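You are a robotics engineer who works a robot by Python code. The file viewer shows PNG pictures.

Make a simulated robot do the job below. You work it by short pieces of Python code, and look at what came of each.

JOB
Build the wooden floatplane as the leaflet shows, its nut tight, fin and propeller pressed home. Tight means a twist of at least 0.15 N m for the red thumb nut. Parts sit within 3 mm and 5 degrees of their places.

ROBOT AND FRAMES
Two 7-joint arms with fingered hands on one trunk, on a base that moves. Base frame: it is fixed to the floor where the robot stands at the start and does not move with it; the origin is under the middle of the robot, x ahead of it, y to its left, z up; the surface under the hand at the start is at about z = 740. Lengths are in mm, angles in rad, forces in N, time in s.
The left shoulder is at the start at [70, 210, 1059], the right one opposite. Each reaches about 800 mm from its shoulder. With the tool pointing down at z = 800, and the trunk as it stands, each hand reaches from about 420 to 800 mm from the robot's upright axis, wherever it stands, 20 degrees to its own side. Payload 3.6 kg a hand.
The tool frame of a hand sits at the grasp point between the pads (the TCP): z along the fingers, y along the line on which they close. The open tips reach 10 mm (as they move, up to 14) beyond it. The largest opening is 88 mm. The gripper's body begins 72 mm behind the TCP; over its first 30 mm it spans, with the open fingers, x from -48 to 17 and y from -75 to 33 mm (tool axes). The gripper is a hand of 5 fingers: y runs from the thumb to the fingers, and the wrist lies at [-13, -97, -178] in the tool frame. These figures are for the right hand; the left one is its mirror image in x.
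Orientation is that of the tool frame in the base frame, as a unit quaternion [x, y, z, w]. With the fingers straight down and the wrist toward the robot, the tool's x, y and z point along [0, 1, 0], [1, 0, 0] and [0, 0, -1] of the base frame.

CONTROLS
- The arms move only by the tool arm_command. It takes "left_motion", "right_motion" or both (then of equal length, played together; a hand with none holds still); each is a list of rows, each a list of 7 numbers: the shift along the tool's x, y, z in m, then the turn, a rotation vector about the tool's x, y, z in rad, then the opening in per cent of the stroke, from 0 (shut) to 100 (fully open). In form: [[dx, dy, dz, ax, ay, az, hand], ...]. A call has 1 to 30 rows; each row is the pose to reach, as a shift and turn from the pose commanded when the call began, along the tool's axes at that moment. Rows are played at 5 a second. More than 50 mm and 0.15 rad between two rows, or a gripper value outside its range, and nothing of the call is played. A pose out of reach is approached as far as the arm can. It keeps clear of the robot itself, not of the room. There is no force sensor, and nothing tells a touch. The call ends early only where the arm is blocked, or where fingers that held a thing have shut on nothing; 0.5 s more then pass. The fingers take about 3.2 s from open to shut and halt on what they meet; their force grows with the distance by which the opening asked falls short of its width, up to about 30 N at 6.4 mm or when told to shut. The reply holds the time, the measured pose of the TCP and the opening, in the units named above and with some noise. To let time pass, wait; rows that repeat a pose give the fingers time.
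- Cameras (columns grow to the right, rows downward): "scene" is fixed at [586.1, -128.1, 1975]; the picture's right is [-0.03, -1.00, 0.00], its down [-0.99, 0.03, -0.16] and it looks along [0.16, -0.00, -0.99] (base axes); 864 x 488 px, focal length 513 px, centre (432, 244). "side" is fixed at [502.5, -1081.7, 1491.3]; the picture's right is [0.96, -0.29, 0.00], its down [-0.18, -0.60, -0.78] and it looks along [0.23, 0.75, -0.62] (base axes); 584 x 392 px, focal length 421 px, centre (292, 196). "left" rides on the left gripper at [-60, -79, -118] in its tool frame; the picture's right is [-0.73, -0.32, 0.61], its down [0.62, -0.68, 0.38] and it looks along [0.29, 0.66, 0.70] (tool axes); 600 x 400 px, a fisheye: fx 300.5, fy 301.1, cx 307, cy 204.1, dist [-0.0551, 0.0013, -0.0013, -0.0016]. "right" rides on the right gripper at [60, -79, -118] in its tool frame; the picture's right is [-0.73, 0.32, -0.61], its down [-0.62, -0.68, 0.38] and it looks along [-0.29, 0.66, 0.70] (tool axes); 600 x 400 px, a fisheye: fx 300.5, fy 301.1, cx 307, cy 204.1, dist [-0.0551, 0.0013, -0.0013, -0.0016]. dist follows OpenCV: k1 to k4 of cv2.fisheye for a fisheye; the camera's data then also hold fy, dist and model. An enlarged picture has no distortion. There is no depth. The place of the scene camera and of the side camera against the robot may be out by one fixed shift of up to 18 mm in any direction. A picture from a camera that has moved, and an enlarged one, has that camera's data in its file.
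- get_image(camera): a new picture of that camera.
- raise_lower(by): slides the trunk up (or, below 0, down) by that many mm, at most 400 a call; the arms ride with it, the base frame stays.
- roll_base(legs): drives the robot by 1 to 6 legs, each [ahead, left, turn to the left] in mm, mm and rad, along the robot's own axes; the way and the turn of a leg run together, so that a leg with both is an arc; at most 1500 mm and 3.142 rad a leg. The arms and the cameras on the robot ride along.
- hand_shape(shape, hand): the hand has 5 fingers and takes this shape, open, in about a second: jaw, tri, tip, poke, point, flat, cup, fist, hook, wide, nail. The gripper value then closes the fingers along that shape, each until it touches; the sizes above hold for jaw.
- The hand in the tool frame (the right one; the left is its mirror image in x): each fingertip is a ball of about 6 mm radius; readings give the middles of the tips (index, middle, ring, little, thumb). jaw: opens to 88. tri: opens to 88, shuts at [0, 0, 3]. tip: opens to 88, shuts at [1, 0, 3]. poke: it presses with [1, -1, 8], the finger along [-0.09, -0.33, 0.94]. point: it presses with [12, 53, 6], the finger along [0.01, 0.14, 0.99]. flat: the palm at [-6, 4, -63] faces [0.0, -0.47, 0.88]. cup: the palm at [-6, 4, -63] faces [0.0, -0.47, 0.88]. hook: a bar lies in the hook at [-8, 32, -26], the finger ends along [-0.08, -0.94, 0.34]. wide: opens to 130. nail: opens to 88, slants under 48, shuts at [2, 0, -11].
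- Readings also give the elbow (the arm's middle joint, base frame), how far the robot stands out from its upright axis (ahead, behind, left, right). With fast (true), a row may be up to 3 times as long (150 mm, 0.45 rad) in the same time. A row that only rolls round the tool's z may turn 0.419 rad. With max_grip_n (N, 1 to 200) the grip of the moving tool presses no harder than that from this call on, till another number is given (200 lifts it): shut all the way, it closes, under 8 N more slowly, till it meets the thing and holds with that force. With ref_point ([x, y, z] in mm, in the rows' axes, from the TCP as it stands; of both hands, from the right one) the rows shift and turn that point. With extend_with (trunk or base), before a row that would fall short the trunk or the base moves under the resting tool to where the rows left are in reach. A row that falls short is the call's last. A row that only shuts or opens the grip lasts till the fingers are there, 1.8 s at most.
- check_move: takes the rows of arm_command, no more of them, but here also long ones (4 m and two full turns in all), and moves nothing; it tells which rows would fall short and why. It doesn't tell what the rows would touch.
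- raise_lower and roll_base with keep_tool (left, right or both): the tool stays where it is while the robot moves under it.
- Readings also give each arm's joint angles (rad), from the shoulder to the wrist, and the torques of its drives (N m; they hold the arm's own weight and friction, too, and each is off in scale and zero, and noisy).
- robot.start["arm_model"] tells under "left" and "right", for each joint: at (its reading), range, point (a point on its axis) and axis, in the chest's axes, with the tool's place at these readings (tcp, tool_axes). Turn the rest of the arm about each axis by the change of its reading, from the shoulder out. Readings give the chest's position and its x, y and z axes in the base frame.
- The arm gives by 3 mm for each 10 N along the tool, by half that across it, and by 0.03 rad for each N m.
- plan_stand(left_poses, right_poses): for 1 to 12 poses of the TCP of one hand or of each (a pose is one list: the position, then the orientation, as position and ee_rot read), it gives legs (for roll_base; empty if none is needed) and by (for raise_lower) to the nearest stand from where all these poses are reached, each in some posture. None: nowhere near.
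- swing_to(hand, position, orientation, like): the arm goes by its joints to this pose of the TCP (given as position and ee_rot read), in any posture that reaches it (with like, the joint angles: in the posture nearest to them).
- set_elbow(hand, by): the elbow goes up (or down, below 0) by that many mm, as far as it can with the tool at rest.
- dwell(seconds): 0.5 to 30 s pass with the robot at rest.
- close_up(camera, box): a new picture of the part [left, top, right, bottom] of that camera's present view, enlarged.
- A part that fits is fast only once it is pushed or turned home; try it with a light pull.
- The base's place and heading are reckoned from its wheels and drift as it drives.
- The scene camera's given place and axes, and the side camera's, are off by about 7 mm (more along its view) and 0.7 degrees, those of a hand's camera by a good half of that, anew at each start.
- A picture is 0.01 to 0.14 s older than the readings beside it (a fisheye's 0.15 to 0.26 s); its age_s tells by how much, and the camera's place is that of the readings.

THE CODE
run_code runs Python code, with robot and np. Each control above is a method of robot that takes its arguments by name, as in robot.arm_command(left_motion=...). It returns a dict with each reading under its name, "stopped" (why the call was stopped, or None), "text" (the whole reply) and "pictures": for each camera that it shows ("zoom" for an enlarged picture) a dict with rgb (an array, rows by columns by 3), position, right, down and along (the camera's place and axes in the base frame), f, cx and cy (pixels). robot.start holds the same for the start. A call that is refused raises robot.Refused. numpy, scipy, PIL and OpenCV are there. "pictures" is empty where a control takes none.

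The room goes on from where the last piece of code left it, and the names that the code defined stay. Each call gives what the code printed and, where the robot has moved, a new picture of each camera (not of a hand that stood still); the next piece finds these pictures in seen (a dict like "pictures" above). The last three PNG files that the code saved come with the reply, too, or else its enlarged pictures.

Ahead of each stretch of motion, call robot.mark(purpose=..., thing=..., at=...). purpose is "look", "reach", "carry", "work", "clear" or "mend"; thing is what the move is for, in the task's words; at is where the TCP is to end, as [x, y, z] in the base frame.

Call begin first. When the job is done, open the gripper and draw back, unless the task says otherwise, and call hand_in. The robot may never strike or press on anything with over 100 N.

Request:
begin()

```text
The code runs in /workdir/runs/start0.
clock: 0.0
left_position: [557.3, 112.0, 1027.1]
left_ee_rot: [0.706, 0.708, 0.0, 0.0]
left_width: 87.7
left_shape: jaw
left_fingertips: [[-5.2, 49.0, 3.2], [8.9, 49.9, 2.9], [23.2, 50.0, -0.9], [35.5, 47.7, -16.2], [0.5, -50.6, 1.4]]
left_joint angles: [1.979, 0.653, -1.63, 1.772, 1.342, -1.412, 1.143]
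left_joint torques: [13.63, -0.62, 5.86, -0.1, -0.41, 0.22, -0.07]
left_elbow: [312.7, 371.8, 1160.8]
right_position: [449.6, -307.3, 1049.0]
right_ee_rot: [0.707, 0.707, 0.0, -0.001]
right_width: 87.7
right_shape: jaw
right_fingertips: [[4.4, 48.7, 2.3], [-8.9, 50.6, 3.0], [-22.9, 50.0, 0.0], [-37.0, 47.3, -15.7], [-0.2, -49.8, 1.1]]
right_joint angles: [0.026, 2.162, 0.255, 2.114, 1.798, -0.962, 0.733]
right_joint torques: [6.21, 8.47, 5.19, -3.09, -0.21, 0.49, 0.13]
right_elbow: [94.7, -458.3, 1236.8]
trunk travel left (down, up): [-595.0, 345.0]
robot x, y, heading: [1.6, -1.0, 0.001]
stands out: [621.0, 267.0, 437.0, 540.0]
chest position: [2.7, -1.0, 1058.6]
chest axes: [[1.0, 0.0, -0.0024], [0.0, 1.0, 0.0006], [0.0024, -0.0006, 1.0]]
at 0 s; pictures: scene, right, left, side
```

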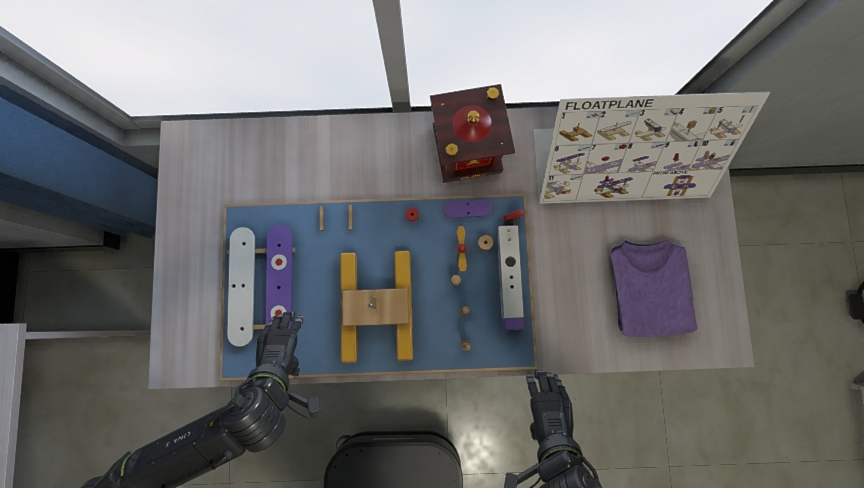

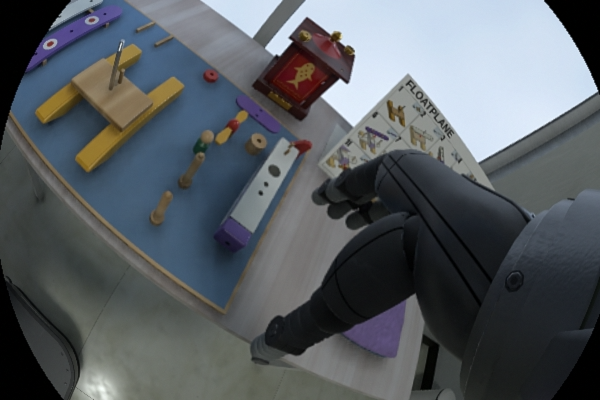

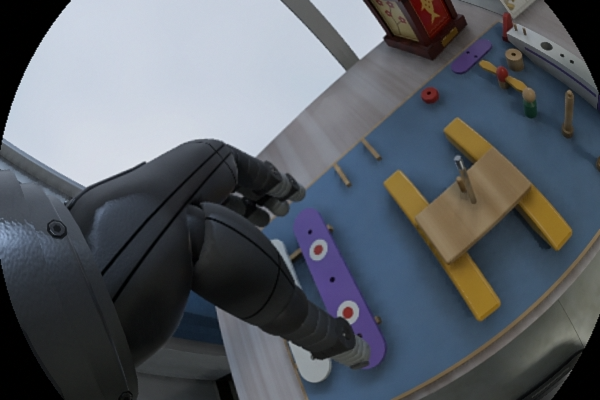

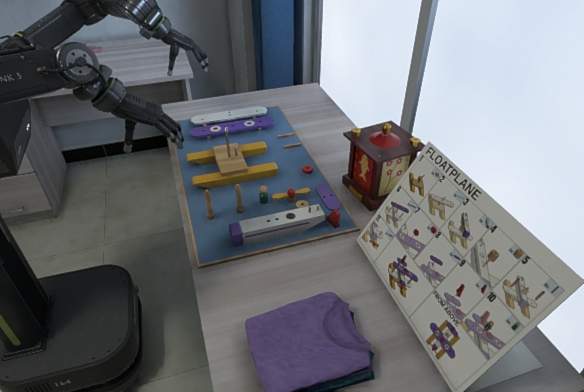

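```python
from PIL import Image
def cu(cam, box, name):
    r = robot.close_up(camera=cam, box=box)
    p = r['pictures']['zoom']
    Image.fromarray(p['rgb']).save(name)
    print(name, p['rgb'].shape, {k:v for k,v in p.items() if k!='rgb'})
    return p
p=cu('scene',[535,85,775,210],'a.png')
p=cu('scene',[550,105,660,175],'b.png')
p=cu('scene',[650,105,760,175],'c.png')
print(robot.start.keys())
print(robot.start['arm_model'])
```

```text
a.png (488, 864, 3) {'position': array([ 586.1, -128.1, 1975. ]), 'right': array([-0.0315, -0.9995,  0.    ]), 'down': array([-0.9873,  0.0311, -0.156 ]), 'along': array([ 0.1559, -0.0049, -0.9878]), 'f': 1846.3, 'cx': -370.8, 'cy': 591.4, 'age_s': 0.041}
b.png (488, 864, 3) {'position': array([ 586.1, -128.1, 1975. ]), 'right': array([-0.0315, -0.9995,  0.    ]), 'down': array([-0.9873,  0.0311, -0.156 ]), 'along': array([ 0.1559, -0.0049, -0.9878]), 'f': 3575.4, 'cx': -774.1, 'cy': 969.0, 'age_s': 0.041}
c.png (488, 864, 3) {'position': array([ 586.1, -128.1, 1975. ]), 'right': array([-0.0315, -0.9995,  0.    ]), 'down': array([-0.9873,  0.0311, -0.156 ]), 'along': array([ 0.1559, -0.0049, -0.9878]), 'f': 3575.4, 'cx': -1471.2, 'cy': 969.0, 'age_s': 0.041}
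dict_keys(['stopped', 'text', 'clock', 'left_position', 'left_ee_rot', 'left_width', 'left_shape', 'left_fingertips', 'left_joint angles', 'left_joint torques', 'left_elbow', 'right_position', 'right_ee_rot', 'right_width', 'right_shape', 'right_fingertips', 'right_joint angles', 'right_joint torques', 'right_elbow', 'trunk travel left (down, up)', 'robot x, y, heading', 'stands out', 'chest position', 'chest axes', 'pictures', 'arm_model'])
{'left': {'at': [1.97955, 0.65223, -1.62944, 1.77081, 1.34233, -1.41215, 1.14337], 'range': [[-1.15192, 2.96706], [-0.40143, 2.56563], [-2.56563, 2.56563], [0.03491, 2.51327], [-2.86234, 2.86234], [-1.41372, 1.41372], [-3.00197, 3.00197]], 'point': [[67.5, 143.0, 0.2], [67.5, 210.9, 0.2], [134.5, 266.8, 29.4], [307.8, 374.1, 103.0], [371.3, 303.1, 124.5], [455.0, 125.3, 148.7], [488.3, 125.3, 104.9]], 'axis': [[0.0, -1.0, 0.0006], [-0.3996, 0.0006, 0.9167], [-0.7285, -0.6072, -0.3172], [0.3663, 0.0461, -0.9294], [-0.4226, 0.8981, -0.122], [-0.7245, -0.4156, -0.5498], [-0.6044, -0.0002, 0.7967]], 'slides': [False, False, False, False, False, False, False], 'tcp': [552.5, 112.7, -28.8], 'tool_axes': [[-0.0011, 1.0, -0.0005], [1.0, 0.0011, 0.0032], [0.0032, -0.0005, -1.0]]}, 'right': {'at': [0.02548, 2.16229, 0.25482, 2.11447, 1.79769, -0.96237, 0.73339], 'range': [[-1.15192, 2.96706], [-0.40143, 2.56563], [-2.56563, 2.56563], [0.03491, 2.51327], [-2.86234, 2.86234], [-1.41372, 1.41372], [-3.00197, 3.00197]], 'point': [[67.5, -141.7, 0.4], [67.5, -209.6, 0.4], [66.1, -286.0, 51.8], [90.7, -460.1, 178.5], [182.2, -427.4, 187.8], [346.8, -318.6, 170.7], [380.1, -318.6, 126.9]], 'axis': [[0.0, -1.0, 0.0006], [-0.9996, 0.0, -0.0278], [-0.0155, -0.8298, 0.5579], [-0.2743, 0.5401, 0.7957], [0.8309, 0.5496, -0.0866], [0.5334, -0.7425, 0.4052],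 [0.6048, -0.0001, -0.7963]], 'slides': [False, False, False, False, False, False, False], 'tcp': [444.3, -306.0, -6.8], 'tool_axes': [[-0.0003, 1.0, -0.0004], [1.0, 0.0003, 0.0038], [0.0038, -0.0004, -1.0]]}}
at 0 s; pictures: a.png, b.png, c.png
```

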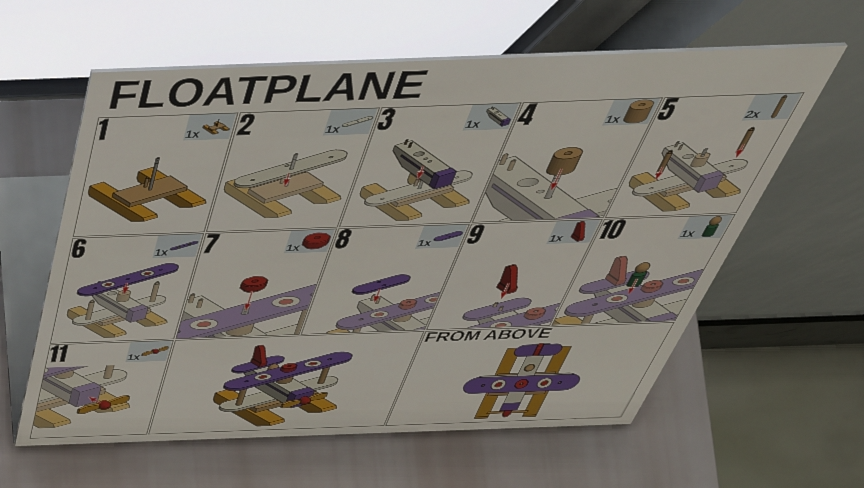

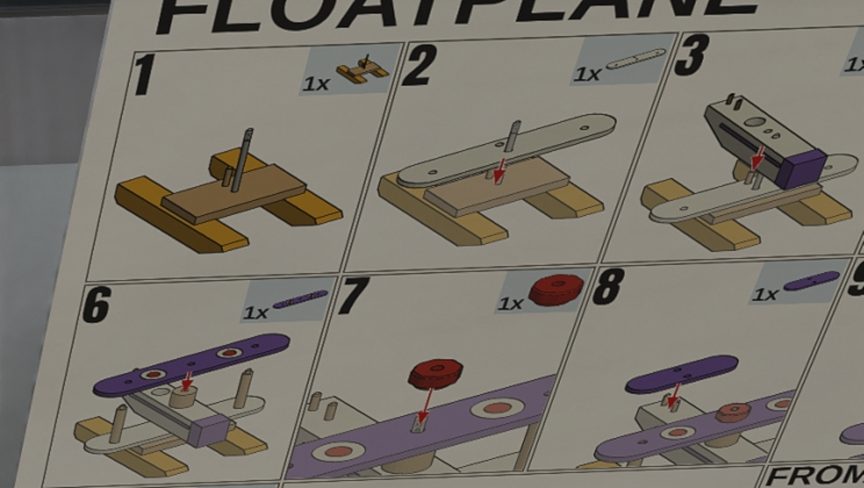

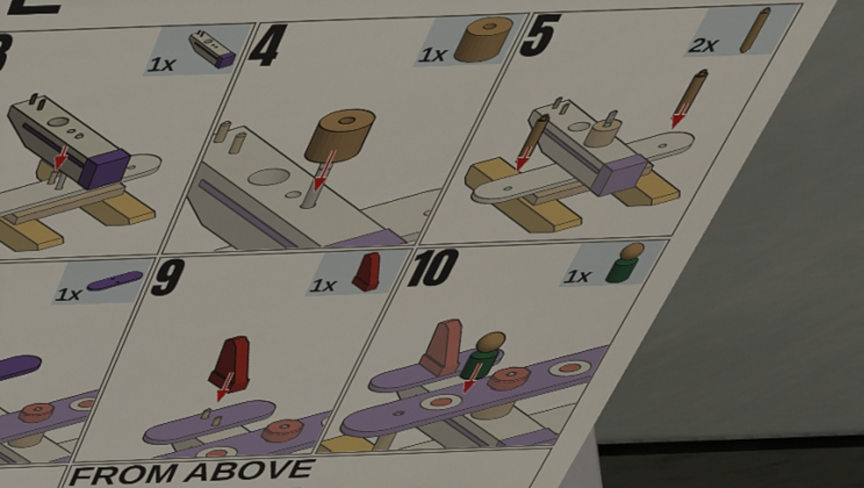

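```python
p=cu('scene',[540,165,640,210],'a.png')
p=cu('scene',[640,160,720,205],'b.png')
p=cu('scene',[215,190,545,385],'c.png')
```

```text
a.png (488, 864, 3) {'position': array([ 586.1, -128.1, 1975. ]), 'right': array([-0.0315, -0.9995,  0.    ]), 'down': array([-0.9873,  0.0311, -0.156 ]), 'along': array([ 0.1559, -0.0049, -0.9878]), 'f': 4431.2, 'cx': -933.1, 'cy': 732.2, 'age_s': 0.041}
b.png (488, 864, 3) {'position': array([ 586.1, -128.1, 1975. ]), 'right': array([-0.0315, -0.9995,  0.    ]), 'down': array([-0.9873,  0.0311, -0.156 ]), 'along': array([ 0.1559, -0.0049, -0.9878]), 'f': 5539.0, 'cx': -2246.4, 'cy': 908.2, 'age_s': 0.041}
c.png (488, 864, 3) {'position': array([ 586.1, -128.1, 1975. ]), 'right': array([-0.0315, -0.9995,  0.    ]), 'down': array([-0.9873,  0.0311, -0.156 ]), 'along': array([ 0.1559, -0.0049, -0.9878]), 'f': 1283.5, 'cx': 562.1, 'cy': 135.1, 'age_s': 0.041}
at 0 s; pictures: a.png, b.png, c.png
```

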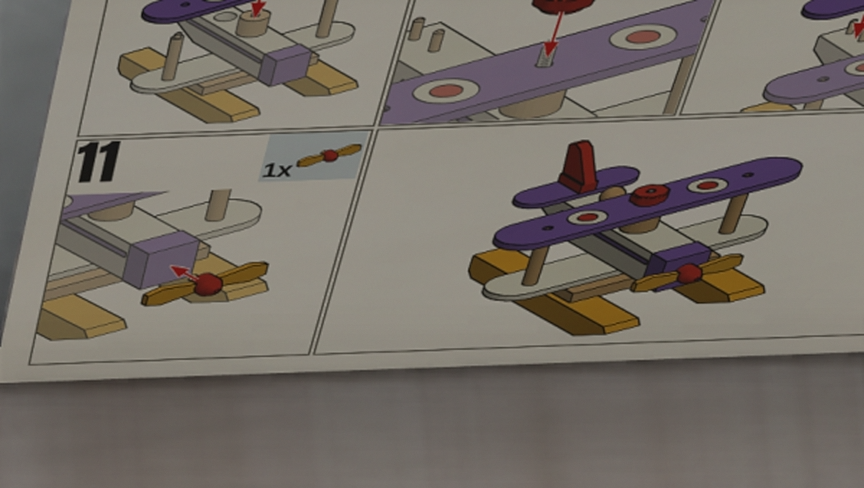

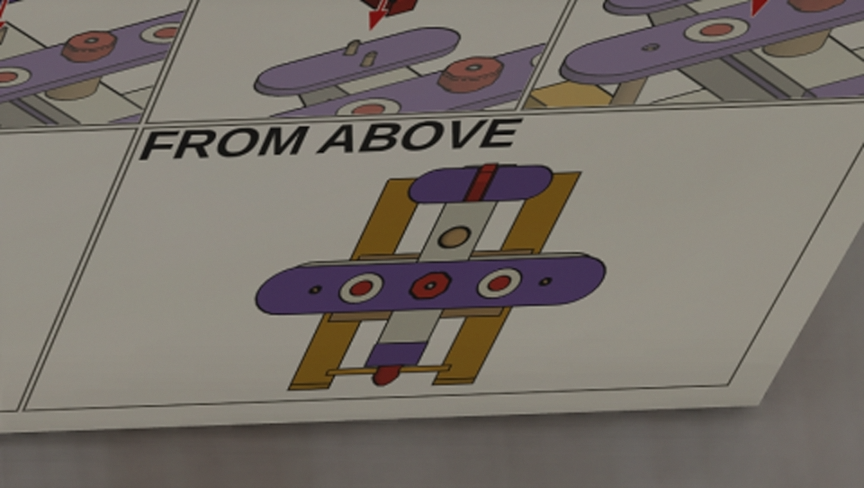

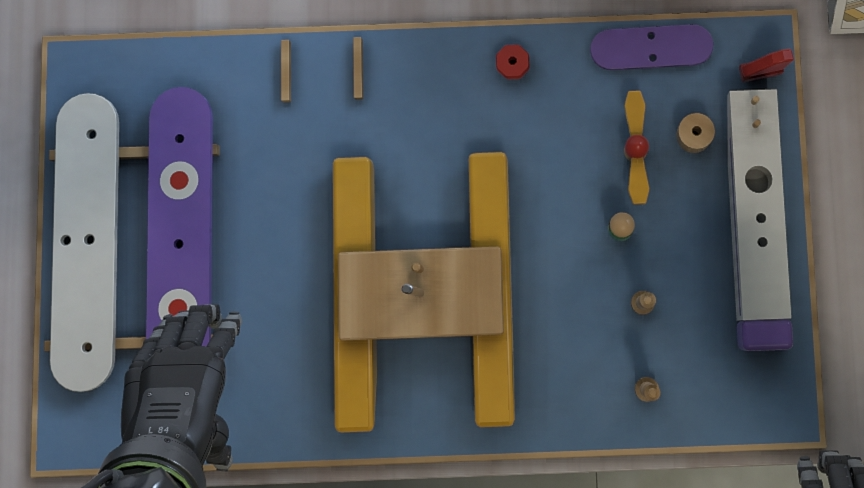

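```python
p=cu('scene',[400,193,544,274],'a.png')
p=cu('scene',[400,272,544,353],'b.png')
p=cu('scene',[280,245,490,365],'c.png')
```

```text
a.png (488, 864, 3) {'position': array([ 586.1, -128.1, 1975. ]), 'right': array([-0.0315, -0.9995,  0.    ]), 'down': array([-0.9873,  0.0311, -0.156 ]), 'along': array([ 0.1559, -0.0049, -0.9878]), 'f': 3077.2, 'cx': 192.0, 'cy': 307.0, 'age_s': 0.041}
b.png (488, 864, 3) {'position': array([ 586.1, -128.1, 1975. ]), 'right': array([-0.0315, -0.9995,  0.    ]), 'down': array([-0.9873,  0.0311, -0.156 ]), 'along': array([ 0.1559, -0.0049, -0.9878]), 'f': 3077.2, 'cx': 192.0, 'cy': -167.0, 'age_s': 0.041}
c.png (488, 864, 3) {'position': array([ 586.1, -128.1, 1975. ]), 'right': array([-0.0315, -0.9995,  0.    ]), 'down': array([-0.9873,  0.0311, -0.156 ]), 'along': array([ 0.1559, -0.0049, -0.9878]), 'f': 2085.7, 'cx': 623.1, 'cy': -4.1, 'age_s': 0.041}
at 0 s; pictures: a.png, b.png, c.png
```

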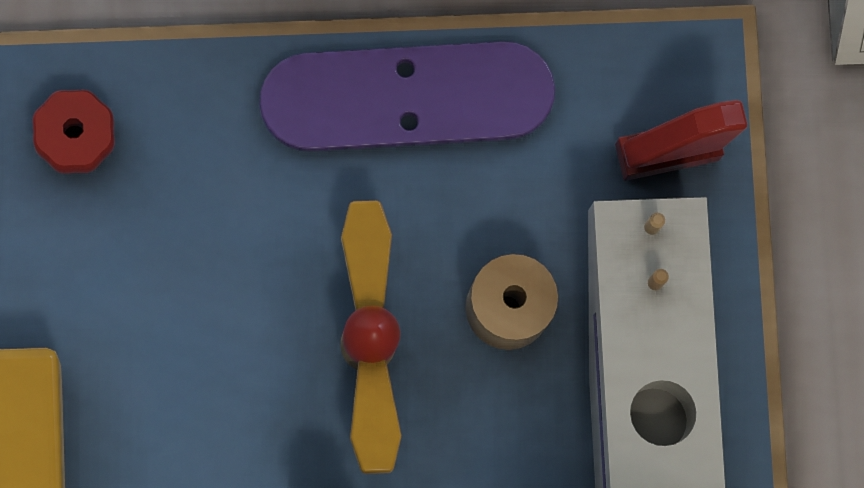

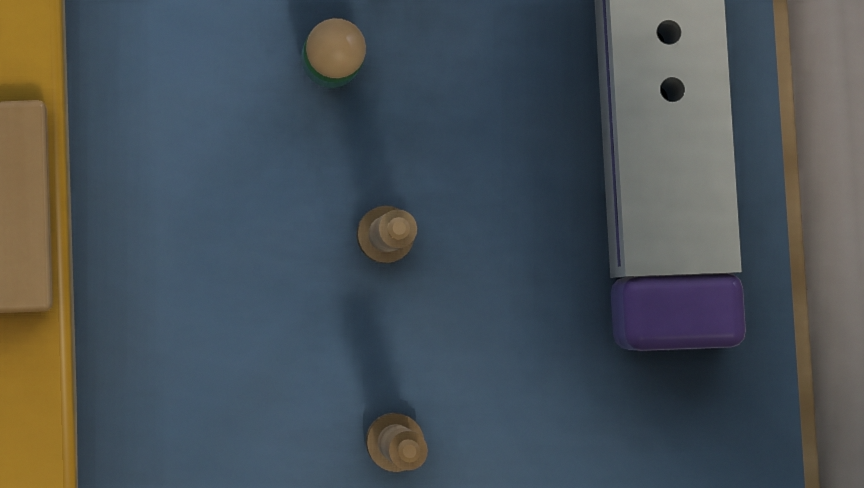

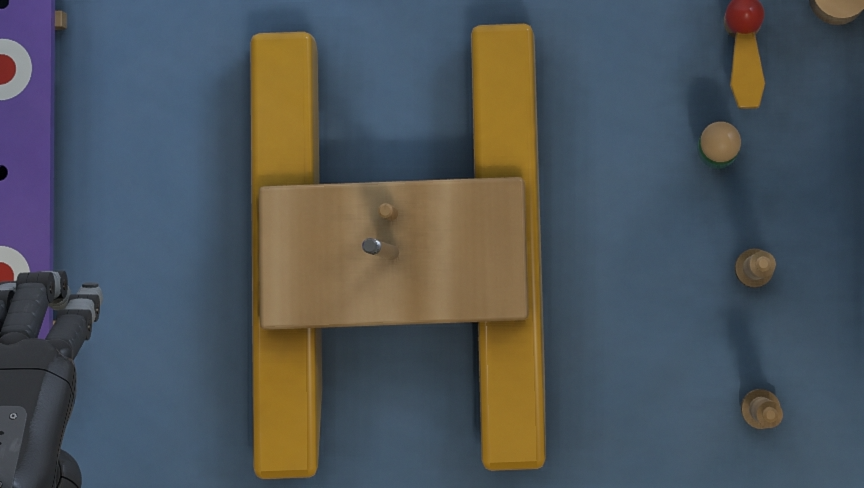

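```python
p=cu('side',[180,95,310,195],'a.png')
p=cu('side',[195,170,295,250],'b.png')
p=cu('side',[260,160,350,240],'c.png')
```

```text
a.png (392, 584, 3) {'position': array([  502.5, -1081.7,  1491.3]), 'right': array([ 0.9556, -0.2947,  0.    ]), 'down': array([-0.1837, -0.5958, -0.7818]), 'along': array([ 0.2304,  0.7471, -0.6235]), 'f': 1649.3, 'cx': 476.2, 'cy': 395.9, 'age_s': 0.051}
b.png (392, 584, 3) {'position': array([  502.5, -1081.7,  1491.3]), 'right': array([ 0.9556, -0.2947,  0.    ]), 'down': array([-0.1837, -0.5958, -0.7818]), 'along': array([ 0.2304,  0.7471, -0.6235]), 'f': 2061.6, 'cx': 522.3, 'cy': 127.4, 'age_s': 0.051}
c.png (392, 584, 3) {'position': array([  502.5, -1081.7,  1491.3]), 'right': array([ 0.9556, -0.2947,  0.    ]), 'down': array([-0.1837, -0.5958, -0.7818]), 'along': array([ 0.2304,  0.7471, -0.6235]), 'f': 2061.6, 'cx': 228.3, 'cy': 176.4, 'age_s': 0.051}
at 0 s; pictures: a.png, b.png, c.png
```

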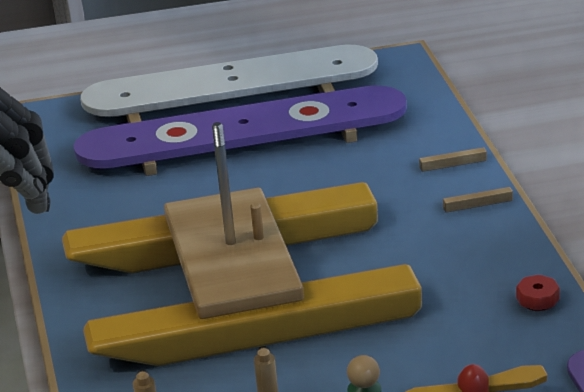

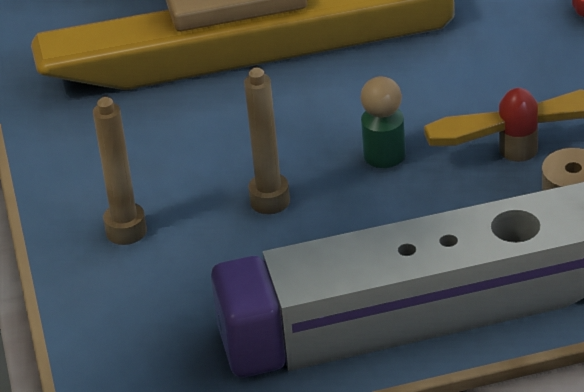

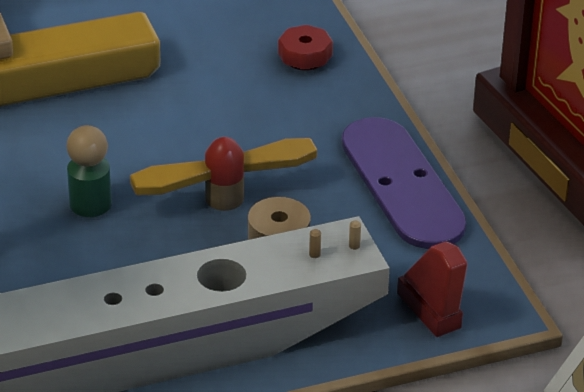

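```python
p=cu('right',[130,100,330,260],'a.png')
p=cu('right',[20,10,200,180],'b.png')
p=cu('left',[440,0,600,150],'c.png')
```

```text
a.png (600, 600, 3) {'position': array([ 370.6, -247.3, 1167.4]), 'right': array([ 0.3236, -0.7258,  0.6072]), 'down': array([-0.6812, -0.624 , -0.3828]), 'along': array([ 0.6567, -0.2898, -0.6963]), 'f': 741.0, 'cx': 540.2, 'cy': 376.9, 'age_s': 0.181}
b.png (600, 600, 3) {'position': array([ 370.6, -247.3, 1167.4]), 'right': array([ 0.3236, -0.7258,  0.6072]), 'down': array([-0.6812, -0.624 , -0.3828]), 'along': array([ 0.6567, -0.2898, -0.6963]), 'f': 291.3, 'cx': 624.5, 'cy': 624.5, 'age_s': 0.181}
c.png (600, 600, 3) {'position': array([ 477.1,   51.7, 1144.1]), 'right': array([-0.3224, -0.7268, -0.6065]), 'down': array([-0.6827,  0.6223, -0.3828]), 'along': array([ 0.6556,  0.2907, -0.6968]), 'f': 308.2, 'cx': -61.1, 'cy': 660.8, 'age_s': 0.209}
at 0 s; pictures: a.png, b.png, c.png
```

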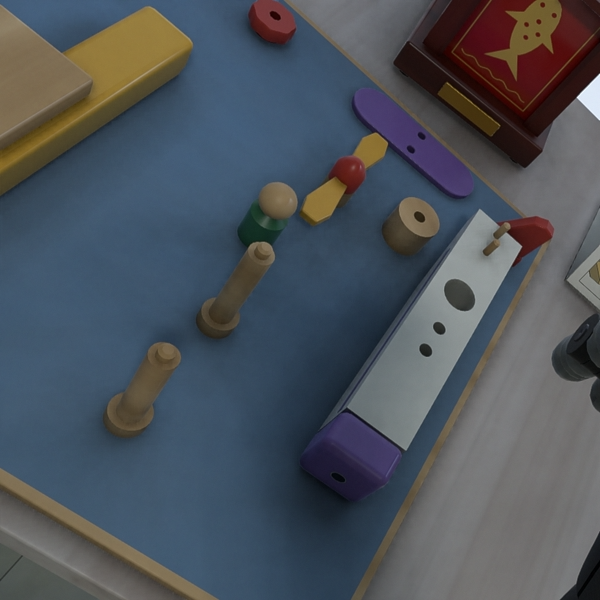

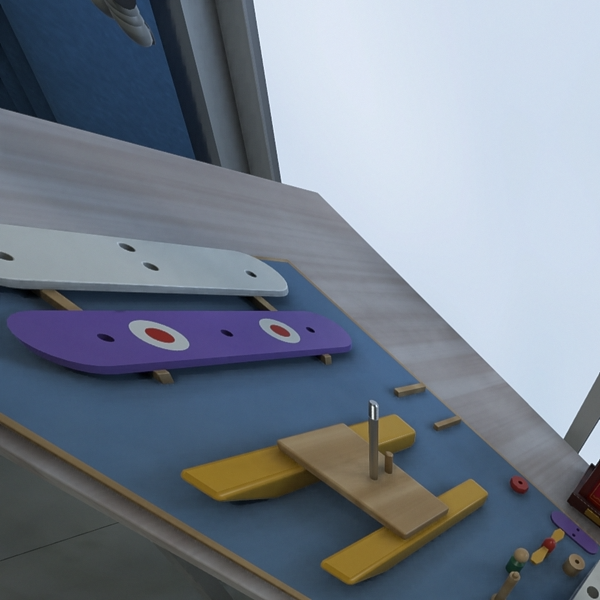

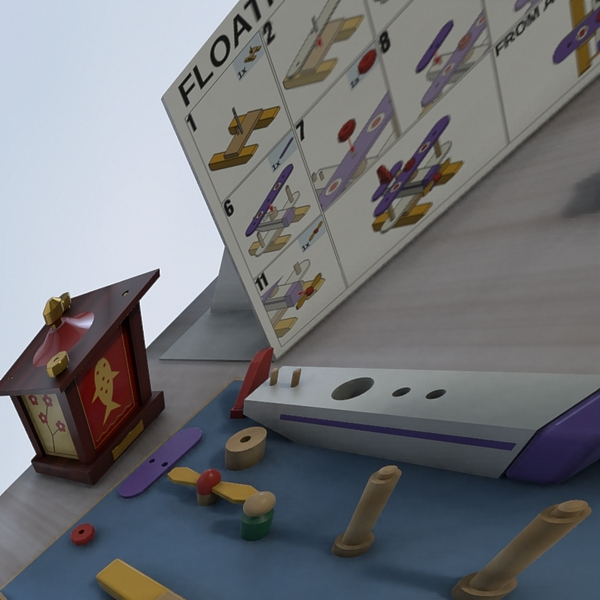

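```python
p=cu('left',[370,100,590,330],'a.png')
p=cu('left',[250,190,420,390],'b.png')
p=cu('scene',[200,215,320,355],'c.png')
```

```text
a.png (600, 600, 3) {'position': array([ 477.1,   51.7, 1144.1]), 'right': array([-0.3224, -0.7268, -0.6065]), 'down': array([-0.6827,  0.6223, -0.3828]), 'along': array([ 0.6556,  0.2907, -0.6968]), 'f': 368.1, 'cx': -78.8, 'cy': 266.5, 'age_s': 0.209}
b.png (600, 600, 3) {'position': array([ 477.1,   51.7, 1144.1]), 'right': array([-0.3224, -0.7268, -0.6065]), 'down': array([-0.6827,  0.6223, -0.3828]), 'along': array([ 0.6556,  0.2907, -0.6968]), 'f': 715.7, 'cx': 209.7, 'cy': 35.2, 'age_s': 0.209}
c.png (488, 864, 3) {'position': array([ 586.1, -128.1, 1975. ]), 'right': array([-0.0315, -0.9995,  0.    ]), 'down': array([-0.9873,  0.0311, -0.156 ]), 'along': array([ 0.1559, -0.0049, -0.9878]), 'f': 1787.7, 'cx': 1031.5, 'cy': 101.1, 'age_s': 0.041}
at 0 s; pictures: a.png, b.png, c.png
```

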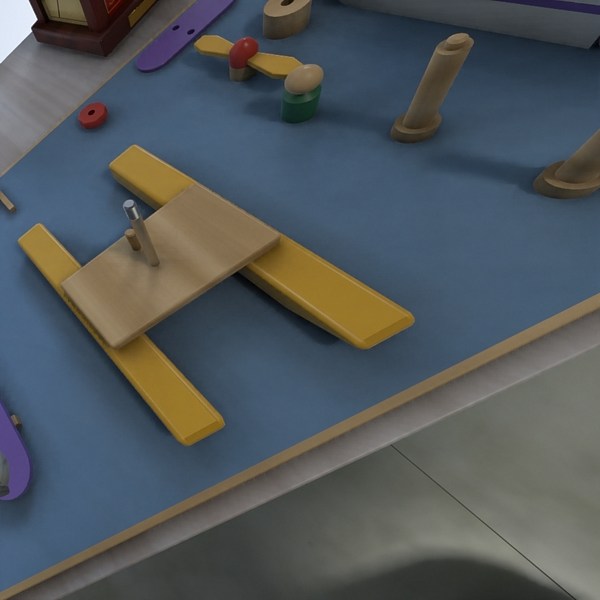

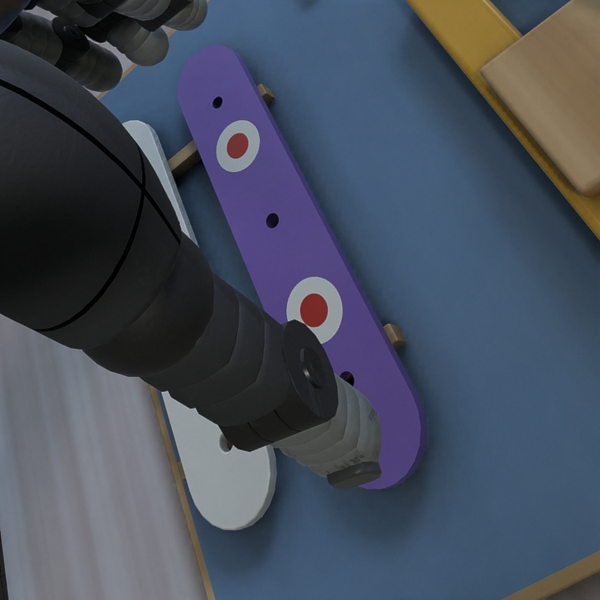

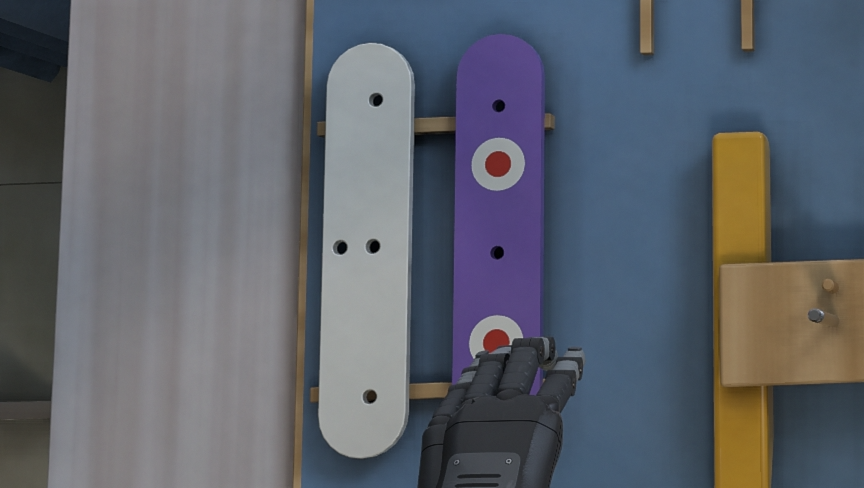

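```python
lib = r'''
import numpy as np, cv2, pickle, time
from PIL import Image
from scipy.spatial.transform import Rotation as Rot
from scipy.optimize import least_squares
np.set_printoptions(precision=3, suppress=True, linewidth=160)
def A(x): return np.array(x,float)
def unit(v): v=A(v); return v/np.linalg.norm(v)
def orth(R):
    u,s,vt=np.linalg.svd(R); return u@vt
def camR(p): return orth(np.stack([A(p['right']),A(p['down']),A(p['along'])],1))
def ray0(p,u,v):
    d=camR(p)@A([(u-p['cx'])/p['f'],(v-p['cy'])/p['f'],1]); return A(p['position']),unit(d)
def tri(rays):
    M=np.zeros((3,3));b=np.zeros(3)
    for o,d in rays:
        P=np.eye(3)-np.outer(d,d);M+=P;b+=P@o
    x=np.linalg.solve(M,b)
    return x,A([np.linalg.norm(np.cross(x-o,d)) for o,d in rays])
def onz(r,z):
    o,d=r; return o+d*(z-o[2])/d[2]
'''
exec(lib)
S=robot.start['pictures']
for k,p in S.items(): print(k,{a:b for a,b in p.items() if a!='rgb'})
def mk(cam,f,cx,cy):
    d=dict(S[cam]); d.update(f=f,cx=cx,cy=cy); return d
sa=mk('scene',3077.2,192,307); sb=mk('scene',3077.2,192,-167); sc=mk('scene',2085.7,623.1,-4.1); sd=mk('scene',1787.7,1031.5,101.1)
da=mk('side',1649.3,476.2,395.9); db=mk('side',2061.6,522.3,127.4); dc=mk('side',2061.6,228.3,176.4)
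ra=mk('right',741,540.2,376.9); rb=mk('right',291.3,624.5,624.5); lc=mk('left',308.2,-61.1,660.8); la=mk('left',368.1,-78.8,266.5); lb=mk('left',715.7,209.7,35.2)
pts={
'nut':[(sa,73,128),(dc,305,39),(ra,275,16),(la,91,112)],
'tp1':[(sa,408.5,121),(dc,385,181),(ra,411,149),(lc,153,462)],
'tp2':[(sa,405,68),(dc,420,173),(ra,421.5,136),(lc,164.5,451)],
'spacer':[(sa,514.5,296.5),(dc,279.5,216.5),(ra,419.5,216.5),(lc,245,437.5)],
'fus_bolt':[(sb,672,89),(dc,113,298.5),(ra,426,350),(lc,436,394)],
'fus_dow':[(sb,668.5,32),(dc,154.5,289.5),(ra,439,328.5),(lc,401,391.5)],
'cockpit':[(sa,663,413),(dc,221.5,274.5),(ra,459.5,295),(lc,353,388)],
'pin1':[(sa,659,277),(dc,315,232),(ra,496,243),(lc,297,370)],
'pin2':[(sa,656,221),(dc,355,224),(ra,505,227),(lc,275,369)],
'strutA':[(sb,409,451),(db,106,102),(ra,166,352),(lc,574,507)],
'strutB':[(sb,399,228),(db,257,73),(ra,263,250),(lc,391,470)],
'bolt':[(sc,370,246),(da,218,126),(rb,373,403),(la,129,204)],
'dowel':[(sc,386,210),(da,256,205),(rb,389,454),(la,130,233)],
'uw_c':[(sd,497,252.5),(da,243.5,121),(rb,226.5,333),(lb,272,220.5)],
'uw_f':[(sd,498.5,105.5),(da,352,104),(rb,310.5,330),(lb,217,102)],
'lw_c':[(sd,373,246),(da,233,78),(rb,151,267)],
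'lw_d':[(sd,340,247),(da,228,67.5),(rb,126.5,247.5)],
'lw_f':[(sd,376,99.5),(da,337,62.5),(rb,251,273.5)],
'lw_n':[(sd,369.5,396.5),(da,125,94.5),(rb,5,256)],
}
for n,o in pts.items():
    rs=[ray0(*q) for q in o]
    print(n,'fixed',*tri(rs[:2]), 'hands', *(tri(rs[2:]) if len(rs)>3 else ['-']))
r=robot.get_image(camera='left'); print(r.keys()); print(r['text'])
```

```text
scene {'position': array([ 586.1, -128.1, 1975. ]), 'right': array([-0.032, -1.   ,  0.   ]), 'down': array([-0.987,  0.031, -0.156]), 'along': array([ 0.156, -0.005, -0.988]), 'f': 512.9, 'cx': 432.0, 'cy': 244.0, 'age_s': 0.041}
right {'position': array([ 370.6, -247.3, 1167.4]), 'right': array([ 0.324, -0.726,  0.607]), 'down': array([-0.681, -0.624, -0.383]), 'along': array([ 0.657, -0.29 , -0.696]), 'f': 300.5, 'cx': 307.0, 'cy': 204.1, 'fy': 301.1, 'dist': array([-0.055,  0.001, -0.001, -0.002]), 'model': 'fisheye', 'age_s': 0.181}
left {'position': array([ 477.1,   51.7, 1144.1]), 'right': array([-0.322, -0.727, -0.607]), 'down': array([-0.683,  0.622, -0.383]), 'along': array([ 0.656,  0.291, -0.697]), 'f': 300.5, 'cx': 307.0, 'cy': 204.1, 'fy': 301.1, 'dist': array([-0.055,  0.001, -0.001, -0.002]), 'model': 'fisheye', 'age_s': 0.209}
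side {'position': array([  502.5, -1081.7,  1491.3]), 'right': array([ 0.956, -0.295,  0.   ]), 'down': array([-0.184, -0.596, -0.782]), 'along': array([ 0.23 ,  0.747, -0.624]), 'f': 420.7, 'cx': 292.0, 'cy': 196.0, 'age_s': 0.051}
nut fixed [855.416 -89.006 760.026] [2.95 2.95] hands [855.359 -93.885 759.516] [3.114 3.114]
tp1 fixed [ 856.817 -225.41   750.998] [3.767 3.767] hands [ 875.023 -229.794  743.719] [2.047 2.047]
tp2 fixed [ 878.68  -224.886  751.358] [3.594 3.594] hands [ 852.336 -229.679  774.137] [2.518 2.518]
spacer fixed [ 780.119 -262.588  772.793] [4.099 4.099] hands [ 777.963 -266.64   777.744] [2.592 2.592]
fus_bolt fixed [ 672.329 -316.528  787.766] [4.573 4.573] hands [ 669.688 -320.65   794.728] [3.372 3.372]
fus_dow fixed [ 694.32  -316.423  787.988] [4.546 4.546] hands [ 691.895 -320.43   794.222] [2.925 2.925]
cockpit fixed [ 730.343 -316.261  788.683] [4.426 4.426] hands [ 727.023 -319.601  794.702] [3.076 3.076]
pin1 fixed [ 781.293 -315.357  803.852] [4.326 4.326] hands [ 778.781 -318.906  808.318] [2.335 2.335]
pin2 fixed [ 803.251 -315.45   803.869] [4.296 4.296] hands [ 800.289 -318.355  807.967] [1.74 1.74]
strutA fixed [ 540.63  -206.039  831.332] [4.581 4.581] hands [ 537.975 -214.046  839.272] [3.438 3.438]
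strutB fixed [ 621.013 -205.877  832.123] [4.254 4.254] hands [ 616.919 -212.835  838.956] [2.819 2.819]
bolt fixed [633.976   1.166 888.957] [3.282 3.282] hands [632.456  -7.538 892.103] [2.53 2.53]
dowel fixed [656.318   0.656 816.97 ] [3.158 3.158] hands [654.236  -7.325 818.086] [3.489 3.489]
uw_c fixed [687.066 231.013 762.252] [1.977 1.977] hands [686.897 227.802 757.795] [4.336 4.336]
uw_f fixed [787.476 231.28  763.07 ] [1.624 1.624] hands [790.846 230.849 756.118] [3.761 3.761]
lw_c fixed [693.705 315.354 761.769] [1.515 1.515] hands -
lw_d fixed [693.423 337.799 761.624] [1.193 1.193] hands -
lw_f fixed [793.953 315.689 762.42 ] [1.171 1.171] hands -
lw_n fixed [592.952 315.588 760.421] [1.548 1.548] hands -
dict_keys(['stopped', 'text', 'taken', 'pictures'])
taken
at 0 s; pictures: none, as the robot has not moved
```

```python
for i in range(4):
    t=time.time(); r=robot.get_image(camera='left'); p=r['pictures']['left']; print(p['position'],p['right'].tolist(),p['age_s'],p['rgb'].mean(),time.time()-t)
for i in range(3):
    t=time.time(); r=robot.close_up(camera='left',box=[410,130,510,230]); p=r['pictures']['zoom']; print(p['position'],p['right'].tolist(),p['f'],p['cx'],p['cy'],p['age_s'],p['rgb'].mean(),time.time()-t)
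print(r['text'])
print([a for a in dir(robot) if not a.startswith('_')])
r=robot.check_move(left_motion=[[0.2,0.13,0.25,0,0,-1.57,80]]); print(r)
```

```text
[ 477.1   51.7 1144.1] [-0.3224, -0.7268, -0.6065] 0.209 98.43278055555555 1.0407779216766357
[ 477.1   51.7 1144.1] [-0.3224, -0.7268, -0.6065] 0.209 103.4717611111111 0.39659738540649414
[ 477.1   51.7 1144.1] [-0.3224, -0.7268, -0.6065] 0.209 106.42972083333333 0.3571465015411377
[ 477.1   51.7 1144.1] [-0.3224, -0.7268, -0.6065] 0.209 90.23039861111111 0.32929372787475586
[ 477.1   51.7 1144.1] [-0.3224, -0.7268, -0.6065] 1199.8 -432.7 424.0 0.209 91.54325925925926 0.6915833950042725
[ 477.1   51.7 1144.1] [-0.3224, -0.7268, -0.6065] 1199.8 -432.7 424.0 0.209 84.74579722222222 0.34467458724975586
[ 477.1   51.7 1144.1] [-0.3224, -0.7268, -0.6065] 1199.8 -432.7 424.0 0.209 86.51446666666666 0.33248019218444824
3.99 times; it has an f, cx and cy of its own
['Refused', 'start']
{'stopped': None, 'text': 'left hand would fall short: row 1 (row 1: joint 6 at its end (1 is at the shoulder); short by 11.0 mm and 0.052 rad; no clear posture reaches the last pose from here; it does with the base 100.0 mm ahead and 0.0 to the left; it does with the tool turned by [0.0, -0.524, 0.0] rad about the base axes; with extend_with the robot looks for a place from which the rows are in reach)\nleft fingertips at the last pose, as now bent (base frame): [[691.0, 361.0, 776.0], [677.0, 362.0, 775.0], [663.0, 362.0, 778.0], [650.0, 360.0, 794.0], [686.0, 262.0, 777.0]]', 'left hand would fall short': 'row 1 (row 1: joint 6 at its end (1 is at the shoulder); short by 11.0 mm and 0.052 rad; no clear posture reaches the last pose from here; it does with the base 100.0 mm ahead and 0.0 to the left; it does with the tool turned by [0.0,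 -0.524, 0.0] rad about the base axes; with extend_with the robot looks for a place from which the rows are in reach)', 'left fingertips at the last pose, as now bent (base frame)': [[691.0, 361.0, 776.0], [677.0, 362.0, 775.0], [663.0, 362.0, 778.0], [650.0, 360.0, 794.0], [686.0, 262.0, 777.0]], 'pictures': {}}
at 0 s; pictures: scene, side, 025_zoom.png, 026_zoom.png, 027_zoom.png
```

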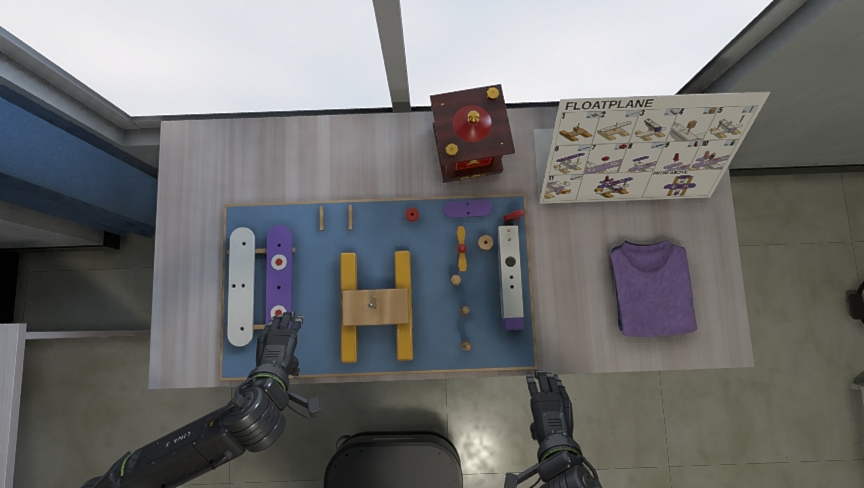

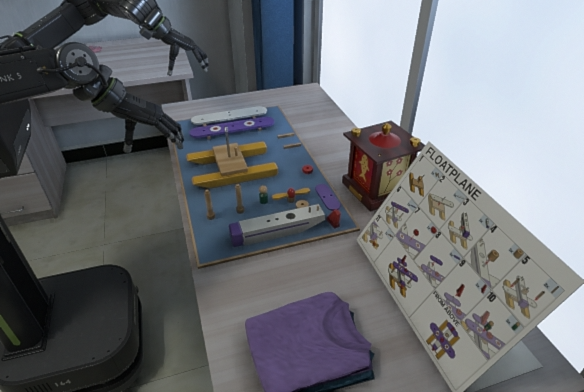

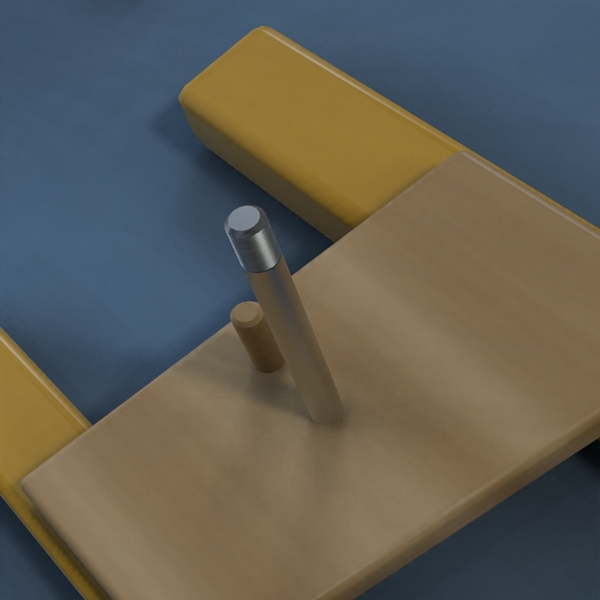

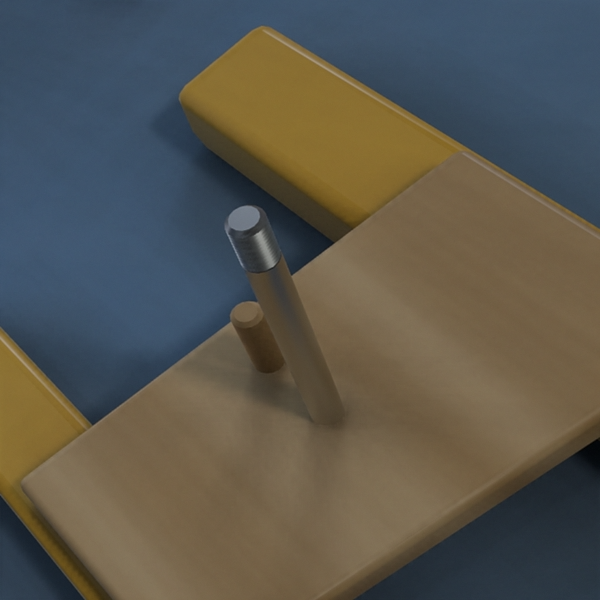

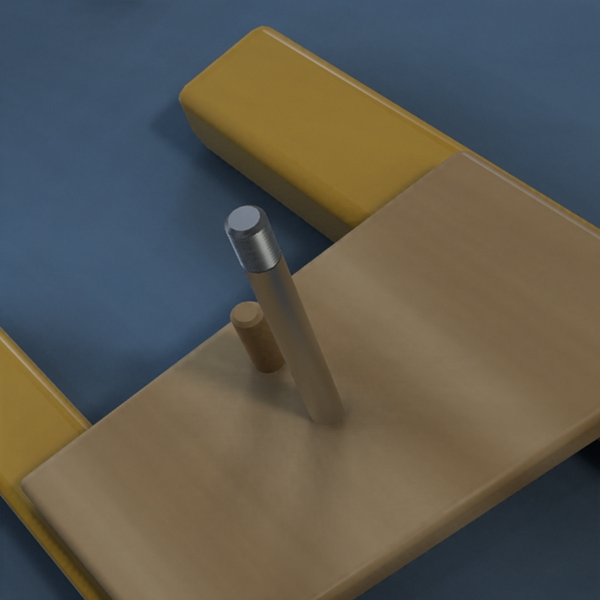

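```python
lib2 = r'''
CORR={c:np.zeros(6) for c in ['scene','side','left','right']}
CAM={k:{a:b for a,b in p.items() if a!='rgb'} for k,p in robot.start['pictures'].items()}
def cpose(cam,p,corr=None):
    c=CORR[cam] if corr is None else corr
    R=camR(p); return A(p['position'])+R@c[:3], R@Rot.from_rotvec(c[3:]).as_matrix()
def refresh(cams=('left','right')):
    for c in cams:
        p=robot.get_image(camera=c)['pictures'][c]; CAM[c]={a:b for a,b in p.items() if a!='rgb'}
def rawproj(cam,P):
    p=CAM[cam]; o,R=cpose(cam,p); q=(np.atleast_2d(P)-o)@R
    if p.get('model')=='fisheye':
        r=np.hypot(q[:,0],q[:,1]); th=np.arctan2(r,q[:,2]); k=p['dist']
        td=th*(1+k[0]*th**2+k[1]*th**4+k[2]*th**6+k[3]*th**8)
        return np.stack([p['cx']+p['f']*td*q[:,0]/r,p['cy']+p['fy']*td*q[:,1]/r],1)
    return np.stack([p['cx']+p['f']*q[:,0]/q[:,2],p['cy']+p['f']*q[:,1]/q[:,2]],1)
SZ={'scene':(864,488),'side':(584,392),'left':(600,400),'right':(600,400)}
PIXOFF=0.5
class V:
    """virtual pinhole view; Q = its axes in the real camera's frame"""
    def pose(s,corr=None):
        o,R=cpose(s.cam,s.p,corr); return o,R@s.Q
    def proj(s,P,corr=None):
        o,R=s.pose(corr); q=(np.atleast_2d(P)-o)@R
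        return s.c+s.f*q[:,:2]/q[:,2:]
    def ray(s,u,v):
        o,R=s.pose(); return o,unit(R@A([(u-s.c)/s.f,(v-s.c)/s.f,1]))
    def dcam(s,u,v): return unit(s.Q@A([(u-s.c)/s.f,(v-s.c)/s.f,1]))
def view(cam,P,half,n=400,name='',gain=True):
    P=A(P); p=CAM[cam]; o,R=cpose(cam,p); d=np.linalg.norm(P-o); z=(P-o)/d
    up=A([1,0,0]) if (cam=='scene' or abs(z[2])>0.98) else A([0,0,1])
    x=unit(np.cross(z,up)); y=np.cross(z,x); W=np.stack([x,y,z],1)
    cs=A([P+half*(a*x+b*y) for a in(-1,0,1) for b in(-1,0,1)])
    uv=rawproj(cam,cs); w,h=SZ[cam]
    lo=np.floor(uv.min(0))-1; hi=np.ceil(uv.max(0))+1
    m=(lo+hi)/2; e=np.maximum((hi-lo)/2,16); lo=m-e; hi=m+e
    box=[int(max(0,lo[0])),int(max(0,lo[1])),int(min(w,hi[0])),int(min(h,hi[1]))]
    v=V(); v.cam=cam; v.Q=R.T@W; v.f=n/2*d/half; v.c=n/2; v.n=n; v.name=name; v.p=p
    if box[2]-box[0]<8 or box[3]-box[1]<8:
        v.img=np.zeros((n,n,3),np.uint8); v.ov=v.img.copy(); return v
    zp=robot.close_up(camera=cam,box=box)['pictures']['zoom']
    v.p={a:b for a,b in zp.items() if a!='rgb'}
    K=A([[zp['f'],0,zp['cx']-PIXOFF],[0,zp['f'],zp['cy']-PIXOFF],[0,0,1]]); Kv=A([[v.f,0,v.c],[0,v.f,v.c],[0,0,1]])
    H=K@v.Q@np.linalg.inv(Kv)
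    src=zp['rgb']
    a=H@A([v.c,v.c,1]); b=H@A([v.c+1,v.c+1,1]); sc=np.linalg.norm(a[:2]/a[2]-b[:2]/b[2])/1.414
    if sc>1.3: src=cv2.GaussianBlur(src,(0,0),0.4*sc)
    img=cv2.warpPerspective(src,H,(n,n),flags=cv2.INTER_CUBIC|cv2.WARP_INVERSE_MAP)
    if gain:
        g=min(3,235/max(1,np.percentile(img.max(2),99.5))); img=np.clip(img*g,0,255).astype(np.uint8)
    v.img=img; v.ov=img.copy(); return v
def circ(C,r,nrm=(0,0,1),k=72):
    nrm=unit(nrm); a=unit(np.cross(nrm,[0,1,0] if abs(nrm[1])<.9 else [1,0,0])); 
    if abs(nrm[2])>.9: a=unit(A([1,0,0])-nrm*nrm[0])
    b=np.cross(nrm,a); t=np.arange(k)*2*np.pi/k
    return A(C)+r*(np.outer(np.cos(t),a)+np.outer(np.sin(t),b))
def dots(v,uv,col=(0,255,0),r=0):
    for q in np.atleast_2d(uv):
        if np.all(np.isfinite(q)) and np.abs(q).max()<5000: cv2.circle(v.ov,(int(round(q[0])),int(round(q[1]))),r,col,-1)
def poly(v,P,col=(0,255,0),closed=True):
    uv=v.proj(P); cv2.polylines(v.ov,[np.round(uv*16).astype(np.int32)],closed,col,1,cv2.LINE_AA,4)
def cross(v,P,col=(255,255,0)):
    for q in v.proj(P): cv2.drawMarker(v.ov,(int(round(q[0])),int(round(q[1]))),col,cv2.MARKER_CROSS,9,1)
def tile(vs,fn,cols=3,raw=False):
    n=max(v.n for v in vs); rows=(len(vs)+cols-1)//cols; cols=min(cols,len(vs)); im=np.zeros((rows*n,cols*n,3),np.uint8)
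    for i,v in enumerate(vs):
        t=(v.img if raw else v.ov).copy(); cv2.putText(t,f'{i} {v.cam} {v.name}',(3,13),0,0.42,(255,255,0),1,cv2.LINE_AA)
        im[i//cols*n:i//cols*n+v.n,i%cols*n:i%cols*n+v.n]=t
    Image.fromarray(im).save(fn)
from scipy.ndimage import map_coordinates, gaussian_filter
def edges(v,uv,nr,w,sig=1.2,sign=0):
    """strongest colour edge along normals nr within +-w px"""
    im=gaussian_filter(v.img.astype(float),(sig,sig,0)); s=np.arange(-w,w+.01,0.25)
    pts=uv[:,None,:]+s[None,:,None]*nr[:,None,:]
    pr=np.stack([map_coordinates(im[...,c],[pts[...,1],pts[...,0]],order=3,mode='nearest') for c in range(3)],-1)
    g=np.gradient(pr,axis=1)*4
    m=np.linalg.norm(g,axis=-1) if sign==0 else np.maximum(0,sign*g.sum(-1))/1.73
    mw=m*np.exp(-0.5*(s/(1.2*w))**2)[None]
    j=mw.argmax(1)
    for it in range(12):
        i=np.arange(len(j)); jl=np.maximum(j-1,0); jr=np.minimum(j+1,len(s)-1)
        j=np.where(m[i,jl]>m[i,j],jl,np.where(m[i,jr]>m[i,j],jr,j))
    st=m[np.arange(len(j)),j]*((j>0)&(j<len(s)-1))
    return uv+s[j][:,None]*nr, st
def fitc(v,C,r,nrm=(0,0,1),w=1.2,fixr=False,arc=None,sign=0,uv0=None,draw=True,sig=1.2):
    """fit circle in the plane through C; returns centre, radius, rms (mm); arc=(deg from, to) in picture angles, ccw from right"""
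    C=A(C); nrm=unit(nrm); o,R=v.pose()
    def back(uv):
        d=np.c_[(np.atleast_2d(uv)-v.c)/v.f,np.ones(len(np.atleast_2d(uv)))]@R.T
        return o+d*(((C0-o)@nrm)/(d@nrm))[:,None]
    C0=C.copy()
    if uv0 is not None: C=back(A(uv0))[0]
    ppm=v.f/np.linalg.norm(C-o); e=circ([0,0,0],1,nrm,4); a,b=e[0],e[1]
    for ww in (w,w*.6,w*.35):
        uv=v.proj(circ(C,r,nrm)); t=np.roll(uv,-1,0)-np.roll(uv,1,0); nr=np.c_[t[:,1],-t[:,0]]; nr/=np.linalg.norm(nr,axis=1)[:,None]
        c=v.proj(C)[0]
        if ((uv-c)*nr).sum()<0: nr=-nr
        if arc is not None:
            an=np.degrees(np.arctan2(-(uv-c)[:,1],(uv-c)[:,0])); arcs=arc if isinstance(arc,list) else [arc]
            k=np.any([((an-q[0])%360)<=((q[1]-q[0])%360) for q in arcs],0); uv=uv[k]; nr=nr[k]
        ep,st=edges(v,uv,nr,max(2,ww*ppm),sig,sign); k=st>0.25*np.percentile(st,70); ep=ep[k]; Q=back(ep)-C
        q=np.c_[Q@a,Q@b]
        f=lambda x:np.hypot(q[:,0]-x[0],q[:,1]-x[1])-(r if fixr else x[2])
        s=least_squares(f,[0,0,r],loss='cauchy',f_scale=max(0.08,ww*0.15)); C=C+s.x[0]*a+s.x[1]*b
        if not fixr: r=s.x[2]
    if draw: dots(v,ep,(0,255,0)); dots(v,v.proj(circ(C,r,nrm,16)),(255,0,255),1); cross(v,C)
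    return C,round(float(r),2),round(float(np.median(np.abs(s.fun))),3)
OBS=[]
def obs(name,v,P=None,uv=None,sd=0.15):
    if uv is None: uv=v.proj(P)[0]
    OBS.append(dict(name=name,cam=v.cam,p=v.p,d=v.dcam(*uv),sd=sd))
'''
exec(lib2)
vs=[view('scene',[835,-325,770],45,500,'fin'),view('side',[835,-325,770],45,500,'fin'),view('left',[835,-325,770],50,500,'fin'),
    view('scene',[770,-205,765],60,500,'prop'),view('side',[770,-205,765],60,500,'prop'),view('left',[770,-205,765],60,500,'prop')]
vs2=[view('scene',[1010,-610,830],50,600,'leaf')]
p=cu('scene',[660,140,730,172],'b.png')
p=cu('side',[425,270,505,345],'c.png')
tile(vs,'a.png')
```

```text
b.png (488, 864, 3) {'position': array([ 586.1, -128.1, 1975. ]), 'right': array([-0.032, -1.   ,  0.   ]), 'down': array([-0.987,  0.031, -0.156]), 'along': array([ 0.156, -0.005, -0.988]), 'f': 6330.3, 'cx': -2814.2, 'cy': 1330.2, 'age_s': 0.041}
c.png (392, 584, 3) {'position': array([  502.5, -1081.7,  1491.3]), 'right': array([ 0.956, -0.295,  0.   ]), 'down': array([-0.184, -0.596, -0.782]), 'along': array([ 0.23 ,  0.747, -0.624]), 'f': 2199.0, 'cx': -612.2, 'cy': -386.8, 'age_s': 0.051}
at 0 s; pictures: b.png, c.png, a.png
```

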